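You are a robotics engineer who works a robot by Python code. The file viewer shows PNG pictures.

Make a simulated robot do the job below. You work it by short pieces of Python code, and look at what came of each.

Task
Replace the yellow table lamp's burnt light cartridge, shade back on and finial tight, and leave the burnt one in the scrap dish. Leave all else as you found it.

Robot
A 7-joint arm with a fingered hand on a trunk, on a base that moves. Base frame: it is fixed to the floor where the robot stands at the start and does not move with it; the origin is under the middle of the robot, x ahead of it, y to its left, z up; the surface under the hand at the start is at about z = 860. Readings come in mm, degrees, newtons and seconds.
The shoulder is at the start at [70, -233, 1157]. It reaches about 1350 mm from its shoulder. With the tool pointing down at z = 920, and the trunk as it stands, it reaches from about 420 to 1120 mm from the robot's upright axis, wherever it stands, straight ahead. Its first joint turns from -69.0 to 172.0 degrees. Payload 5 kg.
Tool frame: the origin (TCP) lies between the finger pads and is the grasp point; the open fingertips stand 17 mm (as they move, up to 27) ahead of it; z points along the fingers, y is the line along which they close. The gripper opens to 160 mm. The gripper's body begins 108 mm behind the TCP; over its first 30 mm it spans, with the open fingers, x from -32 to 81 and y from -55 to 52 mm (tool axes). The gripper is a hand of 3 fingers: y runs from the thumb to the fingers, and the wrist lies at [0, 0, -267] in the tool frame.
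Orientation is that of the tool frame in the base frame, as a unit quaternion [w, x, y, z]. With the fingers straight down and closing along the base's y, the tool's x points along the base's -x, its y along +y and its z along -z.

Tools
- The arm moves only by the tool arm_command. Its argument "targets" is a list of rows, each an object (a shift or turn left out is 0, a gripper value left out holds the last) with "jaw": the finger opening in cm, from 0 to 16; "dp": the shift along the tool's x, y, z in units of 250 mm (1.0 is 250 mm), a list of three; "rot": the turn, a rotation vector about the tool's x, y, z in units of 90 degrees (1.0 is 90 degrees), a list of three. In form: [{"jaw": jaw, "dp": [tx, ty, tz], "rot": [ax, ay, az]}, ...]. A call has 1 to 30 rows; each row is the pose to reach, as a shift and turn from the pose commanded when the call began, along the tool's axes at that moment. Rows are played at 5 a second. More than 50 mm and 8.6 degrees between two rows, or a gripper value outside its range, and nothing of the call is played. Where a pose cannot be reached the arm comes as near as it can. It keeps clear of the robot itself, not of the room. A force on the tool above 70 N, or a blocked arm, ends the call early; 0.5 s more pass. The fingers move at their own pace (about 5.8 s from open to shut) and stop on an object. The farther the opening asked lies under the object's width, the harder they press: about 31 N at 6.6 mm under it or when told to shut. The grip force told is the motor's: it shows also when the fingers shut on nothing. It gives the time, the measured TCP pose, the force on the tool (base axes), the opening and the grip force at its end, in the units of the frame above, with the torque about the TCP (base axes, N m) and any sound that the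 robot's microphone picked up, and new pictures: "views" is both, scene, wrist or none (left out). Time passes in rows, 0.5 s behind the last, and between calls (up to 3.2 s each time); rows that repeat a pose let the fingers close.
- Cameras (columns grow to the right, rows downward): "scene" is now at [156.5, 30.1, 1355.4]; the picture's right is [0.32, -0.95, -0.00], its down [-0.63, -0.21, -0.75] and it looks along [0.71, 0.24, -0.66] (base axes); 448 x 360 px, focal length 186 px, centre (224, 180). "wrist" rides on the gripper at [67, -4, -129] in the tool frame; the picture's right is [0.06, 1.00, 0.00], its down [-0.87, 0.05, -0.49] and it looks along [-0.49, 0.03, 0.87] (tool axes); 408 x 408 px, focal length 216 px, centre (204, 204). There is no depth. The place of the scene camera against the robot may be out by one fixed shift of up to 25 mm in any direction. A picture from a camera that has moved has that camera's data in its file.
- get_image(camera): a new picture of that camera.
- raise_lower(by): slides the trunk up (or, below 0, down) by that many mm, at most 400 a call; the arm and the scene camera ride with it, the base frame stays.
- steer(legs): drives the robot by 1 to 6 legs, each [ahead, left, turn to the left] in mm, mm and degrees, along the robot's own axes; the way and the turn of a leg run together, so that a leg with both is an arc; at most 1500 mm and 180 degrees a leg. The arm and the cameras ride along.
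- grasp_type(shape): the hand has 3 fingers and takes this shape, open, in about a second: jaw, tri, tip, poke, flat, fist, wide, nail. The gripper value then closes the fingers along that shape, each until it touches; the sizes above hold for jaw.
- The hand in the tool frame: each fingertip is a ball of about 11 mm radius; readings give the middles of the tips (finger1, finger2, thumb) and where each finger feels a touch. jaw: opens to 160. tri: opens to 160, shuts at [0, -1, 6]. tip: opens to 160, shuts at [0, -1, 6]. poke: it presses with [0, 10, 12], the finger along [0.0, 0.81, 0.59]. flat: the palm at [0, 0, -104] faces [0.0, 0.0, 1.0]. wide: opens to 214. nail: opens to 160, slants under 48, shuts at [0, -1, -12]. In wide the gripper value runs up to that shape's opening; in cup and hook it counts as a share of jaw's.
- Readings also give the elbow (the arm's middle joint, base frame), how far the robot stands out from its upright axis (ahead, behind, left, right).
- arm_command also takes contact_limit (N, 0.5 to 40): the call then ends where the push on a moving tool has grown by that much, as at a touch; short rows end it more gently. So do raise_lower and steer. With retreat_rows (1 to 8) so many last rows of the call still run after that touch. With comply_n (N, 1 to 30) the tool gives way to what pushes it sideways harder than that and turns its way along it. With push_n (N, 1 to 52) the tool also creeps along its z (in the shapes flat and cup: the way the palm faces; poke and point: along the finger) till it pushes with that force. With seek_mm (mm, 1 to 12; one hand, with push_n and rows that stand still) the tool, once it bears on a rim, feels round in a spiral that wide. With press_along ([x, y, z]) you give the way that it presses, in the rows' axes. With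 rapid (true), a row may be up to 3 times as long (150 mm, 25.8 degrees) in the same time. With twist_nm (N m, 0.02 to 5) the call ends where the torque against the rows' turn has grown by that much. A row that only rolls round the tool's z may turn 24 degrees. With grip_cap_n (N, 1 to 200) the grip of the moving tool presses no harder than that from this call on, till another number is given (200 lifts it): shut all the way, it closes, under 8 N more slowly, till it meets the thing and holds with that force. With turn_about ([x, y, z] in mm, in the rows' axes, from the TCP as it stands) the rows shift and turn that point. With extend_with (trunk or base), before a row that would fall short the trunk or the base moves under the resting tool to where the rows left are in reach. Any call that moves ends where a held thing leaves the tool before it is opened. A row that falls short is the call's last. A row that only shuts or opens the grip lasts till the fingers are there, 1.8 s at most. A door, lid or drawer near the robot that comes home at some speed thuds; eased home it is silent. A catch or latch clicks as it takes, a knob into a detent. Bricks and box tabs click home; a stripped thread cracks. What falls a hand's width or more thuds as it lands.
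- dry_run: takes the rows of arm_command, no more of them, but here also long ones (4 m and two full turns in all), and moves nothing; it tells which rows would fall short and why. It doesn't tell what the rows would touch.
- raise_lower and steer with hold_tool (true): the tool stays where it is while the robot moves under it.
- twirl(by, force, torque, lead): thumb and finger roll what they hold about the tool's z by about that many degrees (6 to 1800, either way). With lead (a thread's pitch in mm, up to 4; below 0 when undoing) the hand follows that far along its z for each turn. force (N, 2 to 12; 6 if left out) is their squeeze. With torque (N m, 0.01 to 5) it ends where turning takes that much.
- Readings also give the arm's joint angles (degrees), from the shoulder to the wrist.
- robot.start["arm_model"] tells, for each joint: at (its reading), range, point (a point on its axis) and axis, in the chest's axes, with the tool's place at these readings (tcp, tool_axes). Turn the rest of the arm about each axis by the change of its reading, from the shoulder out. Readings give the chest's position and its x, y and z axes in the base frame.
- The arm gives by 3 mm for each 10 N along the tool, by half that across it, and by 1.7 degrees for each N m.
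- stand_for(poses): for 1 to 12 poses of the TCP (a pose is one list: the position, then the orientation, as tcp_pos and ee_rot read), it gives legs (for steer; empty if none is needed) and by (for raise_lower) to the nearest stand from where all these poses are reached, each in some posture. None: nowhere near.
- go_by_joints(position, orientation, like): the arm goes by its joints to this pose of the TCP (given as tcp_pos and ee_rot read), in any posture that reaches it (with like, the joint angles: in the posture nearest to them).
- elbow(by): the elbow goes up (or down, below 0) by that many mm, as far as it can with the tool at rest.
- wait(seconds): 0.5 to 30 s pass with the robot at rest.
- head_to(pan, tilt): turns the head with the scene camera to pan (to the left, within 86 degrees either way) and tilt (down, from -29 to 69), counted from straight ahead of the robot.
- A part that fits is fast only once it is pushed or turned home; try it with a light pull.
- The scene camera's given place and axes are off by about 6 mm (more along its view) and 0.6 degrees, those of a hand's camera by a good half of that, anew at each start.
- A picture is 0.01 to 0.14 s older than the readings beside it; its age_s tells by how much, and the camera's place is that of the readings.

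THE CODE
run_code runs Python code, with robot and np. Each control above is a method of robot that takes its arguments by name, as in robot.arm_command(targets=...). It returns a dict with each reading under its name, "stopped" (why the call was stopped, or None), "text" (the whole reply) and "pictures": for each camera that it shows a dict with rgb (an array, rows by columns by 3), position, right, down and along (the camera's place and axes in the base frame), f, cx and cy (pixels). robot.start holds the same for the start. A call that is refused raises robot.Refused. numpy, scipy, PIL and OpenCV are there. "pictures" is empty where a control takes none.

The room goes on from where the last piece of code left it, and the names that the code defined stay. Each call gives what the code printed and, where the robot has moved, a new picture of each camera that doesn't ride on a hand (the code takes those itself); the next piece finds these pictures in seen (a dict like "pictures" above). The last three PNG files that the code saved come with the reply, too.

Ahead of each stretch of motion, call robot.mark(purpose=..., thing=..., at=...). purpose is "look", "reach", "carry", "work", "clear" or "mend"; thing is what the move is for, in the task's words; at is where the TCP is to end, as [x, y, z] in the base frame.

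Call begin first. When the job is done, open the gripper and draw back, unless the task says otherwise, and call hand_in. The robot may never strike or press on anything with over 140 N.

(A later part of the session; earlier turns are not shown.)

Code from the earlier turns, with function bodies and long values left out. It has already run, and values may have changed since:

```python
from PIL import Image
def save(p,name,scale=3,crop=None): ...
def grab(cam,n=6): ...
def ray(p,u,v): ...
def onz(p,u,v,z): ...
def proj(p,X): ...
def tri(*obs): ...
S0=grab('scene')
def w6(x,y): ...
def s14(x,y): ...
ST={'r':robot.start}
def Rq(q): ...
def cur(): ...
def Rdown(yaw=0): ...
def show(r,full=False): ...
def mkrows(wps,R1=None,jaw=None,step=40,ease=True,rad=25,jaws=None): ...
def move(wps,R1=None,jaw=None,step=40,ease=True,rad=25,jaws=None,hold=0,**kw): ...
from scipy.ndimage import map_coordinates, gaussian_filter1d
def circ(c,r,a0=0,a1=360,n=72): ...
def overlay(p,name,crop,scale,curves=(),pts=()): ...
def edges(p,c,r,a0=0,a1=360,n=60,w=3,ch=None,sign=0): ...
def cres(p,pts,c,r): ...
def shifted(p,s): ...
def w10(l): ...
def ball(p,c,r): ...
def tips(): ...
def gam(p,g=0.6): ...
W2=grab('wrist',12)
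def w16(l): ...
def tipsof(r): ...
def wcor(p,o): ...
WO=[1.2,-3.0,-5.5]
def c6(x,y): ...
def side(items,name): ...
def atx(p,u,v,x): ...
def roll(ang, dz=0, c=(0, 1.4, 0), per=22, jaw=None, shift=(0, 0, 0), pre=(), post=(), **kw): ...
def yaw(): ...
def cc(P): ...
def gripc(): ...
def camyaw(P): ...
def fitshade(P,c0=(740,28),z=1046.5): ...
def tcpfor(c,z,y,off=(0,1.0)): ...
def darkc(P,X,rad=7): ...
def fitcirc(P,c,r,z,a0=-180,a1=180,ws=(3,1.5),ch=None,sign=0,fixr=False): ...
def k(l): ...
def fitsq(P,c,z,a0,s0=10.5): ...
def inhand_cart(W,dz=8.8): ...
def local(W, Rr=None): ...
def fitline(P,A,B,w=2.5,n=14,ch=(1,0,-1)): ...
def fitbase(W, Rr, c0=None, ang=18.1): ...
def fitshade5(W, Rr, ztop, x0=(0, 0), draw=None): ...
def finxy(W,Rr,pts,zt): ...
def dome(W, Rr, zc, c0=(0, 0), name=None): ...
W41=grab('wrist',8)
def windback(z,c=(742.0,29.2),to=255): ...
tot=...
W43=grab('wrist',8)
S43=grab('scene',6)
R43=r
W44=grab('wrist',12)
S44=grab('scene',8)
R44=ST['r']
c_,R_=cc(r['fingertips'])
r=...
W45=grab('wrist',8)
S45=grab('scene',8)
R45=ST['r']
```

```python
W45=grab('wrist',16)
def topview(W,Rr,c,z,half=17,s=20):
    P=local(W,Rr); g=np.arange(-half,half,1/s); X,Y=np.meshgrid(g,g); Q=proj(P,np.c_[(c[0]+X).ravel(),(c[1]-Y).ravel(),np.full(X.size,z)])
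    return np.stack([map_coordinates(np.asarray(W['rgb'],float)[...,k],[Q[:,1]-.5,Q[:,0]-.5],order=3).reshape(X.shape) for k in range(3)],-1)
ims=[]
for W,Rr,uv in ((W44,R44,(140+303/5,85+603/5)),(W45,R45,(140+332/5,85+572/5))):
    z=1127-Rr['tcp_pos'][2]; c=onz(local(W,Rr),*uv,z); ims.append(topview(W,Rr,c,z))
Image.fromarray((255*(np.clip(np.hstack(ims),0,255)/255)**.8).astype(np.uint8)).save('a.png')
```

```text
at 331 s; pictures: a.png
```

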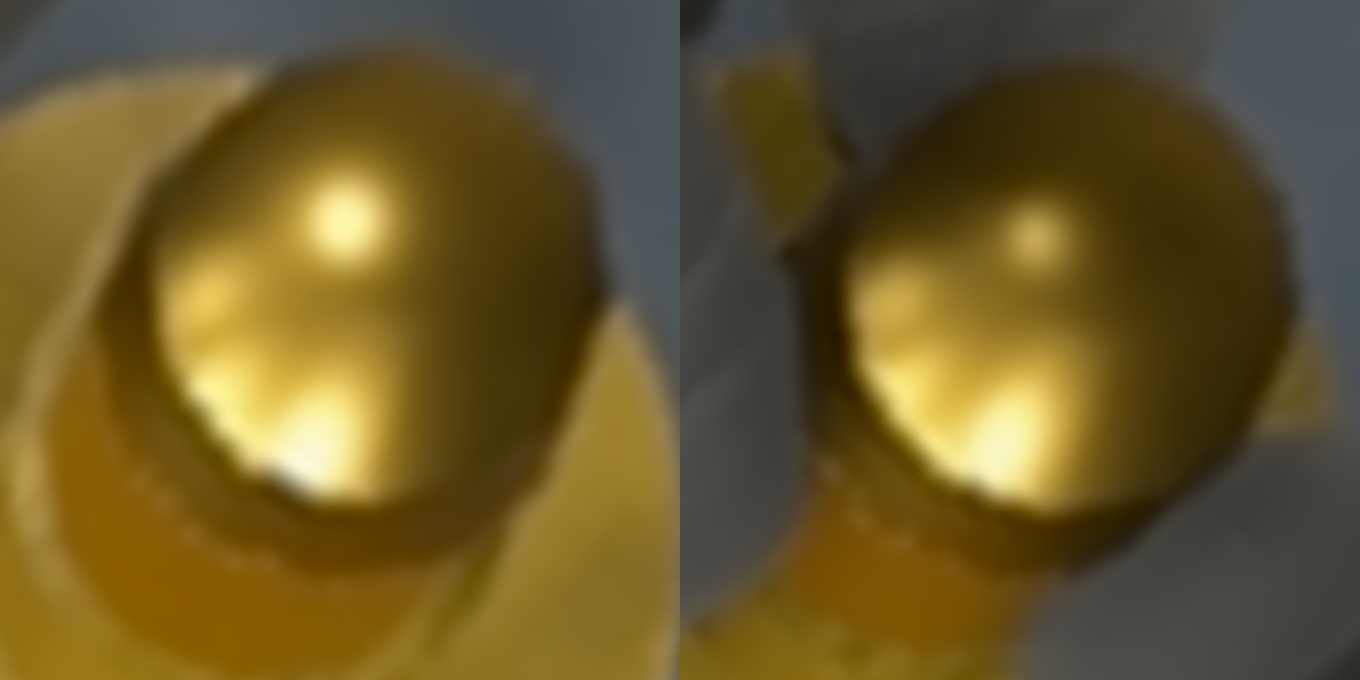

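```python
r=robot.arm_command(targets=[{'rot':[0,0,a/90]} for a in (1,3,5,7,9,11)],twist_nm=0.09,grip_cap_n=20); show(r); print(yaw())
W46=grab('wrist',12);S46=grab('scene',8);R46=ST['r']
side([(gam(W45,.7),(140,85,270,235),5),(gam(W46,.7),(140,85,270,235),5)],'a.png'); save(gam(S46,.8),'b.png',10,(245,95,325,200))
```

```text
clock: 332.7 | tcp_pos: [746.8, 26.5, 1125.4] | ee_rot: [-0.002, -0.279, 0.96, -0.001] | wrist_force: [-2.3, 0.0, 0.5] | wrist_torque: [-0.01, 0.05, 0.19] | finger_gap: 11.6 | grasp_force: 20.1 | shape: tip | fingertips: [[15.5, 15.0, 5.8], [-14.7, 17.0, 6.5], [-0.5, -16.2, 4.5]] | touch: [[8.9, 10.0, 8.1], [-9.1, 11.2, 6.1], [1.0, -8.3, 4.6]] | joint angles: [136.5, 11.8, -119.6, 93.7, -69.4, 43.9, 45.5] | joints allow a turn about the tool's z of: [130.0, -230.0]
32.410269330412994
at 333 s; pictures: scene, a.png, b.png
```

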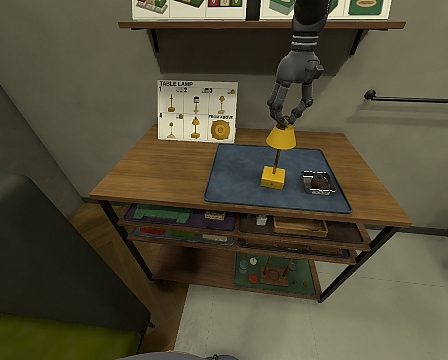

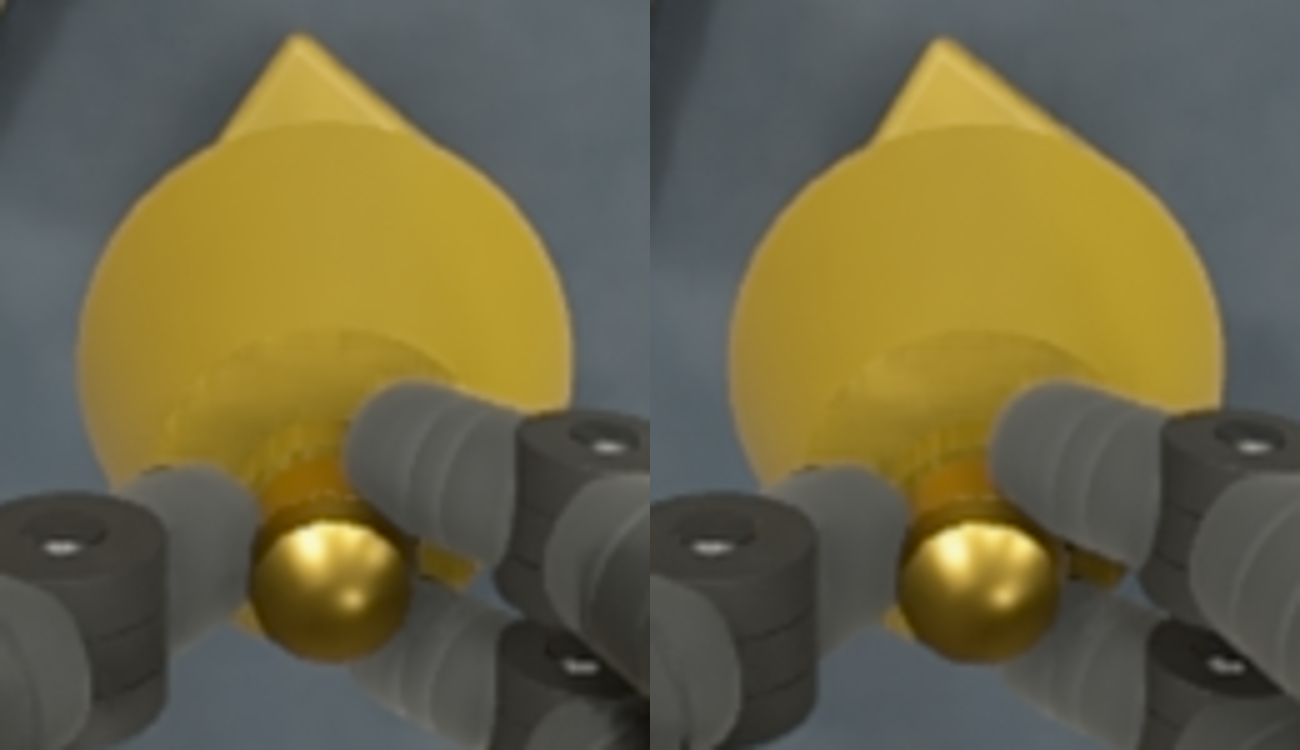

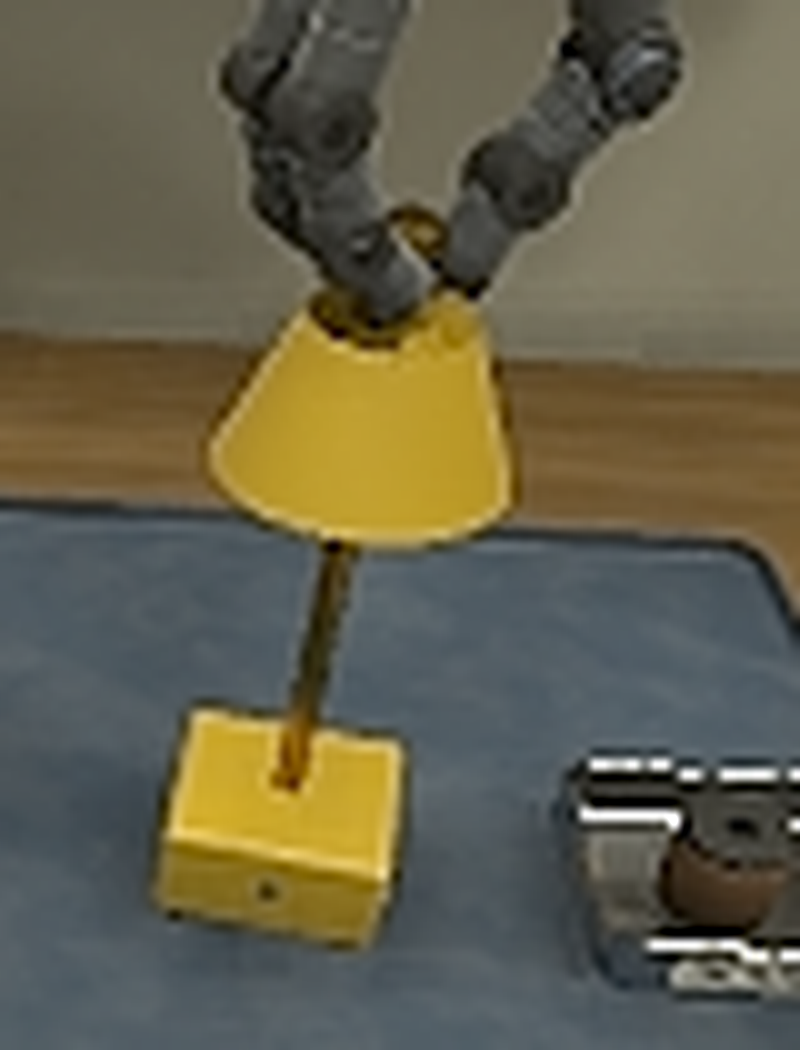

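```python
robot.mark(purpose='clear',thing='finial',at=[690,-90,1270])
show(robot.arm_command(targets=[{'jaw':4.0}],grip_cap_n=20))
r=move([[746.5,26.5,1220],[690,-90,1270]],step=36,rad=50,jaw=100,jaws=0.1)
W47=grab('wrist',12);S47=grab('scene',8);R47=r
save(gam(W47,.8),'a.png',2.5)
side([(gam(S0,.8),(215,105,345,205),6),(gam(S47,.8),(215,105,345,205),6)],'b.png')
side([(gam(S0,.8),(262,110,302,155),18),(gam(S47,.8),(262,110,302,155),18)],'c.png')
```

```text
clock: 334.0 | tcp_pos: [746.1, 27.2, 1126.5] | ee_rot: [-0.001, -0.276, 0.961, 0.0] | wrist_force: [-0.1, -0.5, -0.4] | mean force: [-1.24, -0.07, 0.55] | wrist_torque: [-0.02, 0.02, -0.01] | finger_gap: 40.6 | grasp_force: 0.0 | shape: tip | fingertips: [[14.5, 31.4, 5.6], [-14.8, 29.9, 6.0], [0.1, -31.8, 5.0]] | joint angles: [136.5, 11.8, -119.4, 93.7, -69.5, 43.8, 45.9] | joints allow a turn about the tool's z of: [130.0, -230.0]
clock: 336.5 | tcp_pos: [688.7, -90.6, 1269.7] | ee_rot: [-0.001, -0.275, 0.961, 0.0] | wrist_force: [-0.3, -0.9, -0.2] | wrist_torque: [-0.01, -0.01, 0.03] | finger_gap: 98.2 | grasp_force: 0.0 | shape: tip | fingertips: [[15.3, 59.5, 6.8], [-15.4, 59.5, 7.6], [0.4, -62.3, 5.0]] | joint angles: [152.6, 18.2, -127.4, 96.8, -73.6, 56.0, 34.6] | joints allow a turn about the tool's z of: [140.0, -220.0]
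at 336 s; pictures: scene, a.png, b.png, c.png
```

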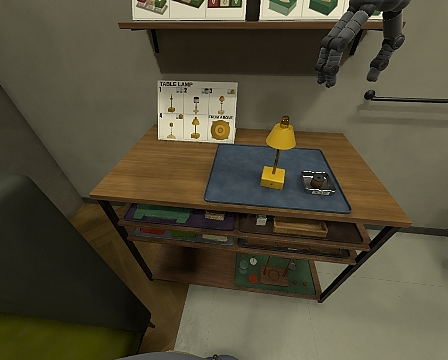

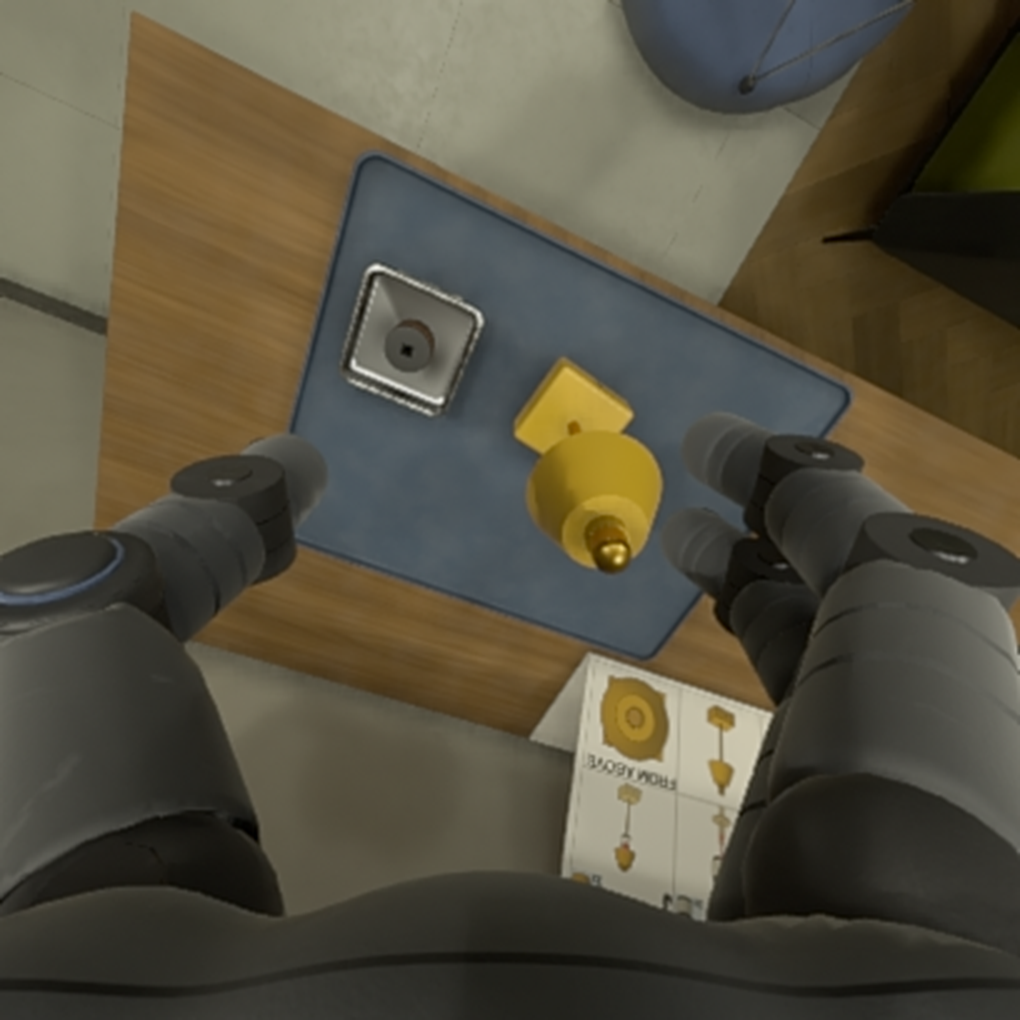

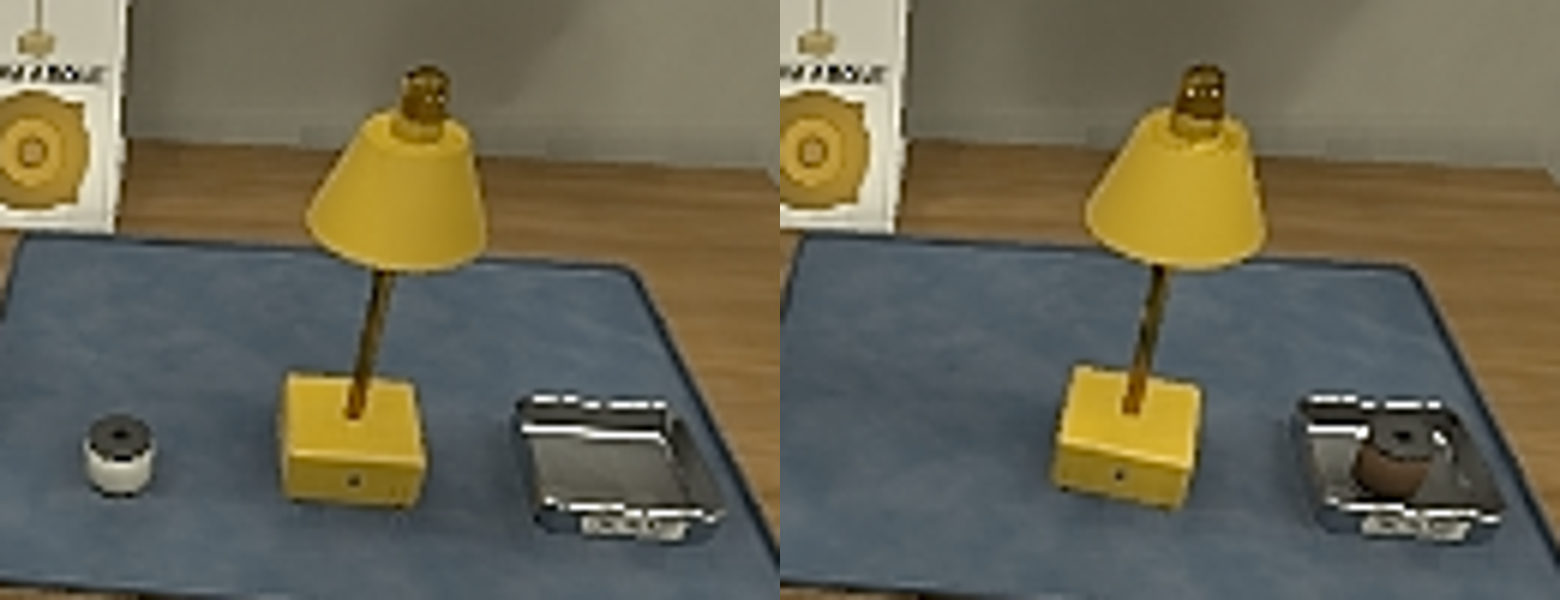

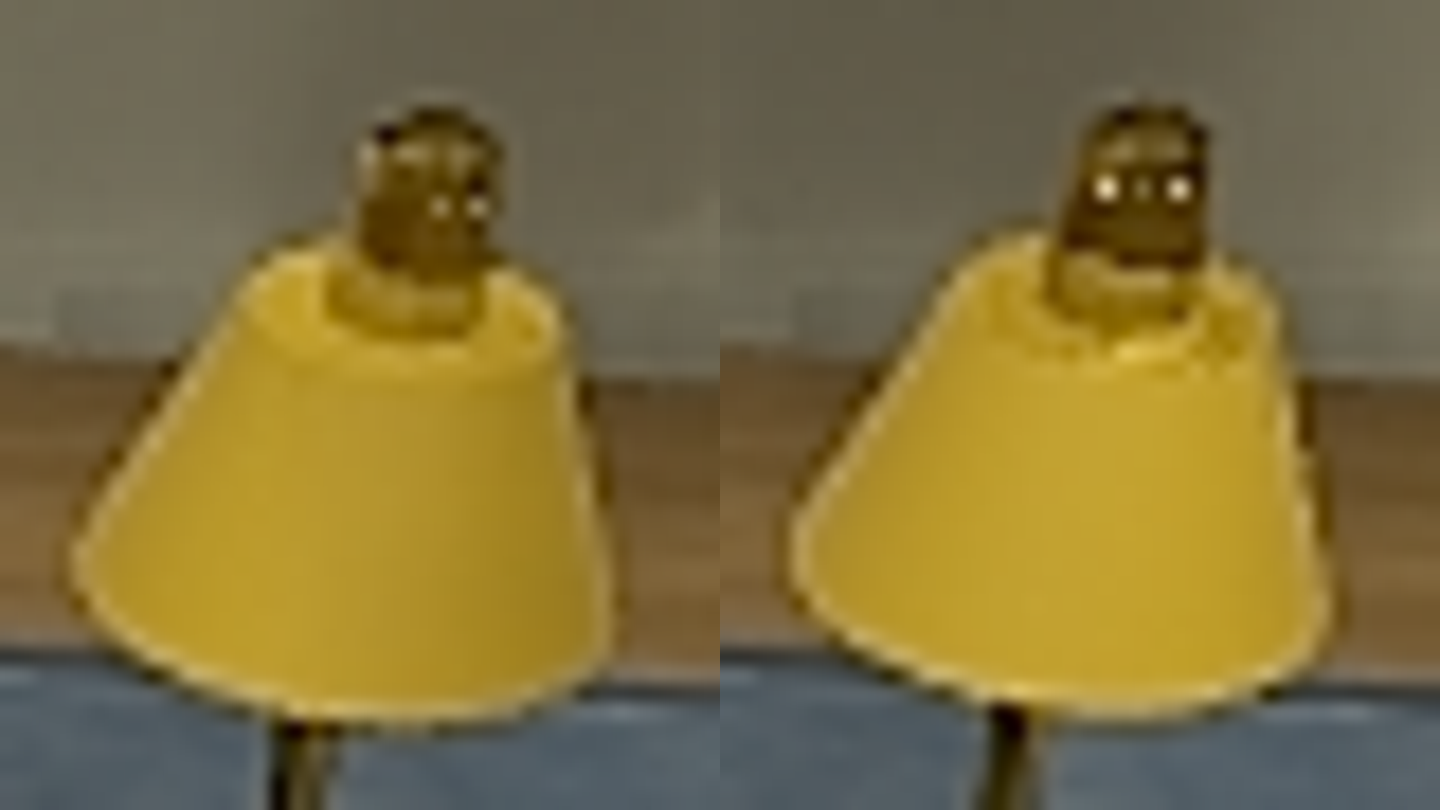

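```python
P=wcor(W47,WO)
a=onz(P,564/2.5,366/2.5,904); b=onz(P,635/2.5,415/2.5,904); c=onz(P,514/2.5,433/2.5,904)
print(a,b,c,(b+c)/2,np.degrees(np.arctan2(*(b-a)[[1,0]]))-90,np.degrees(np.arctan2(*(c-a)[[1,0]])))
```

```text
[705.23 -13.92 904.  ] [702.57  70.96 904.  ] [785.09 -13.17 904.  ] [743.83  28.89 904.  ] 1.7932804342604811 0.5350699527292563
at 336 s; pictures: none, as the robot has not moved
```

Request:
hand_in()

```text
Handed in.
```

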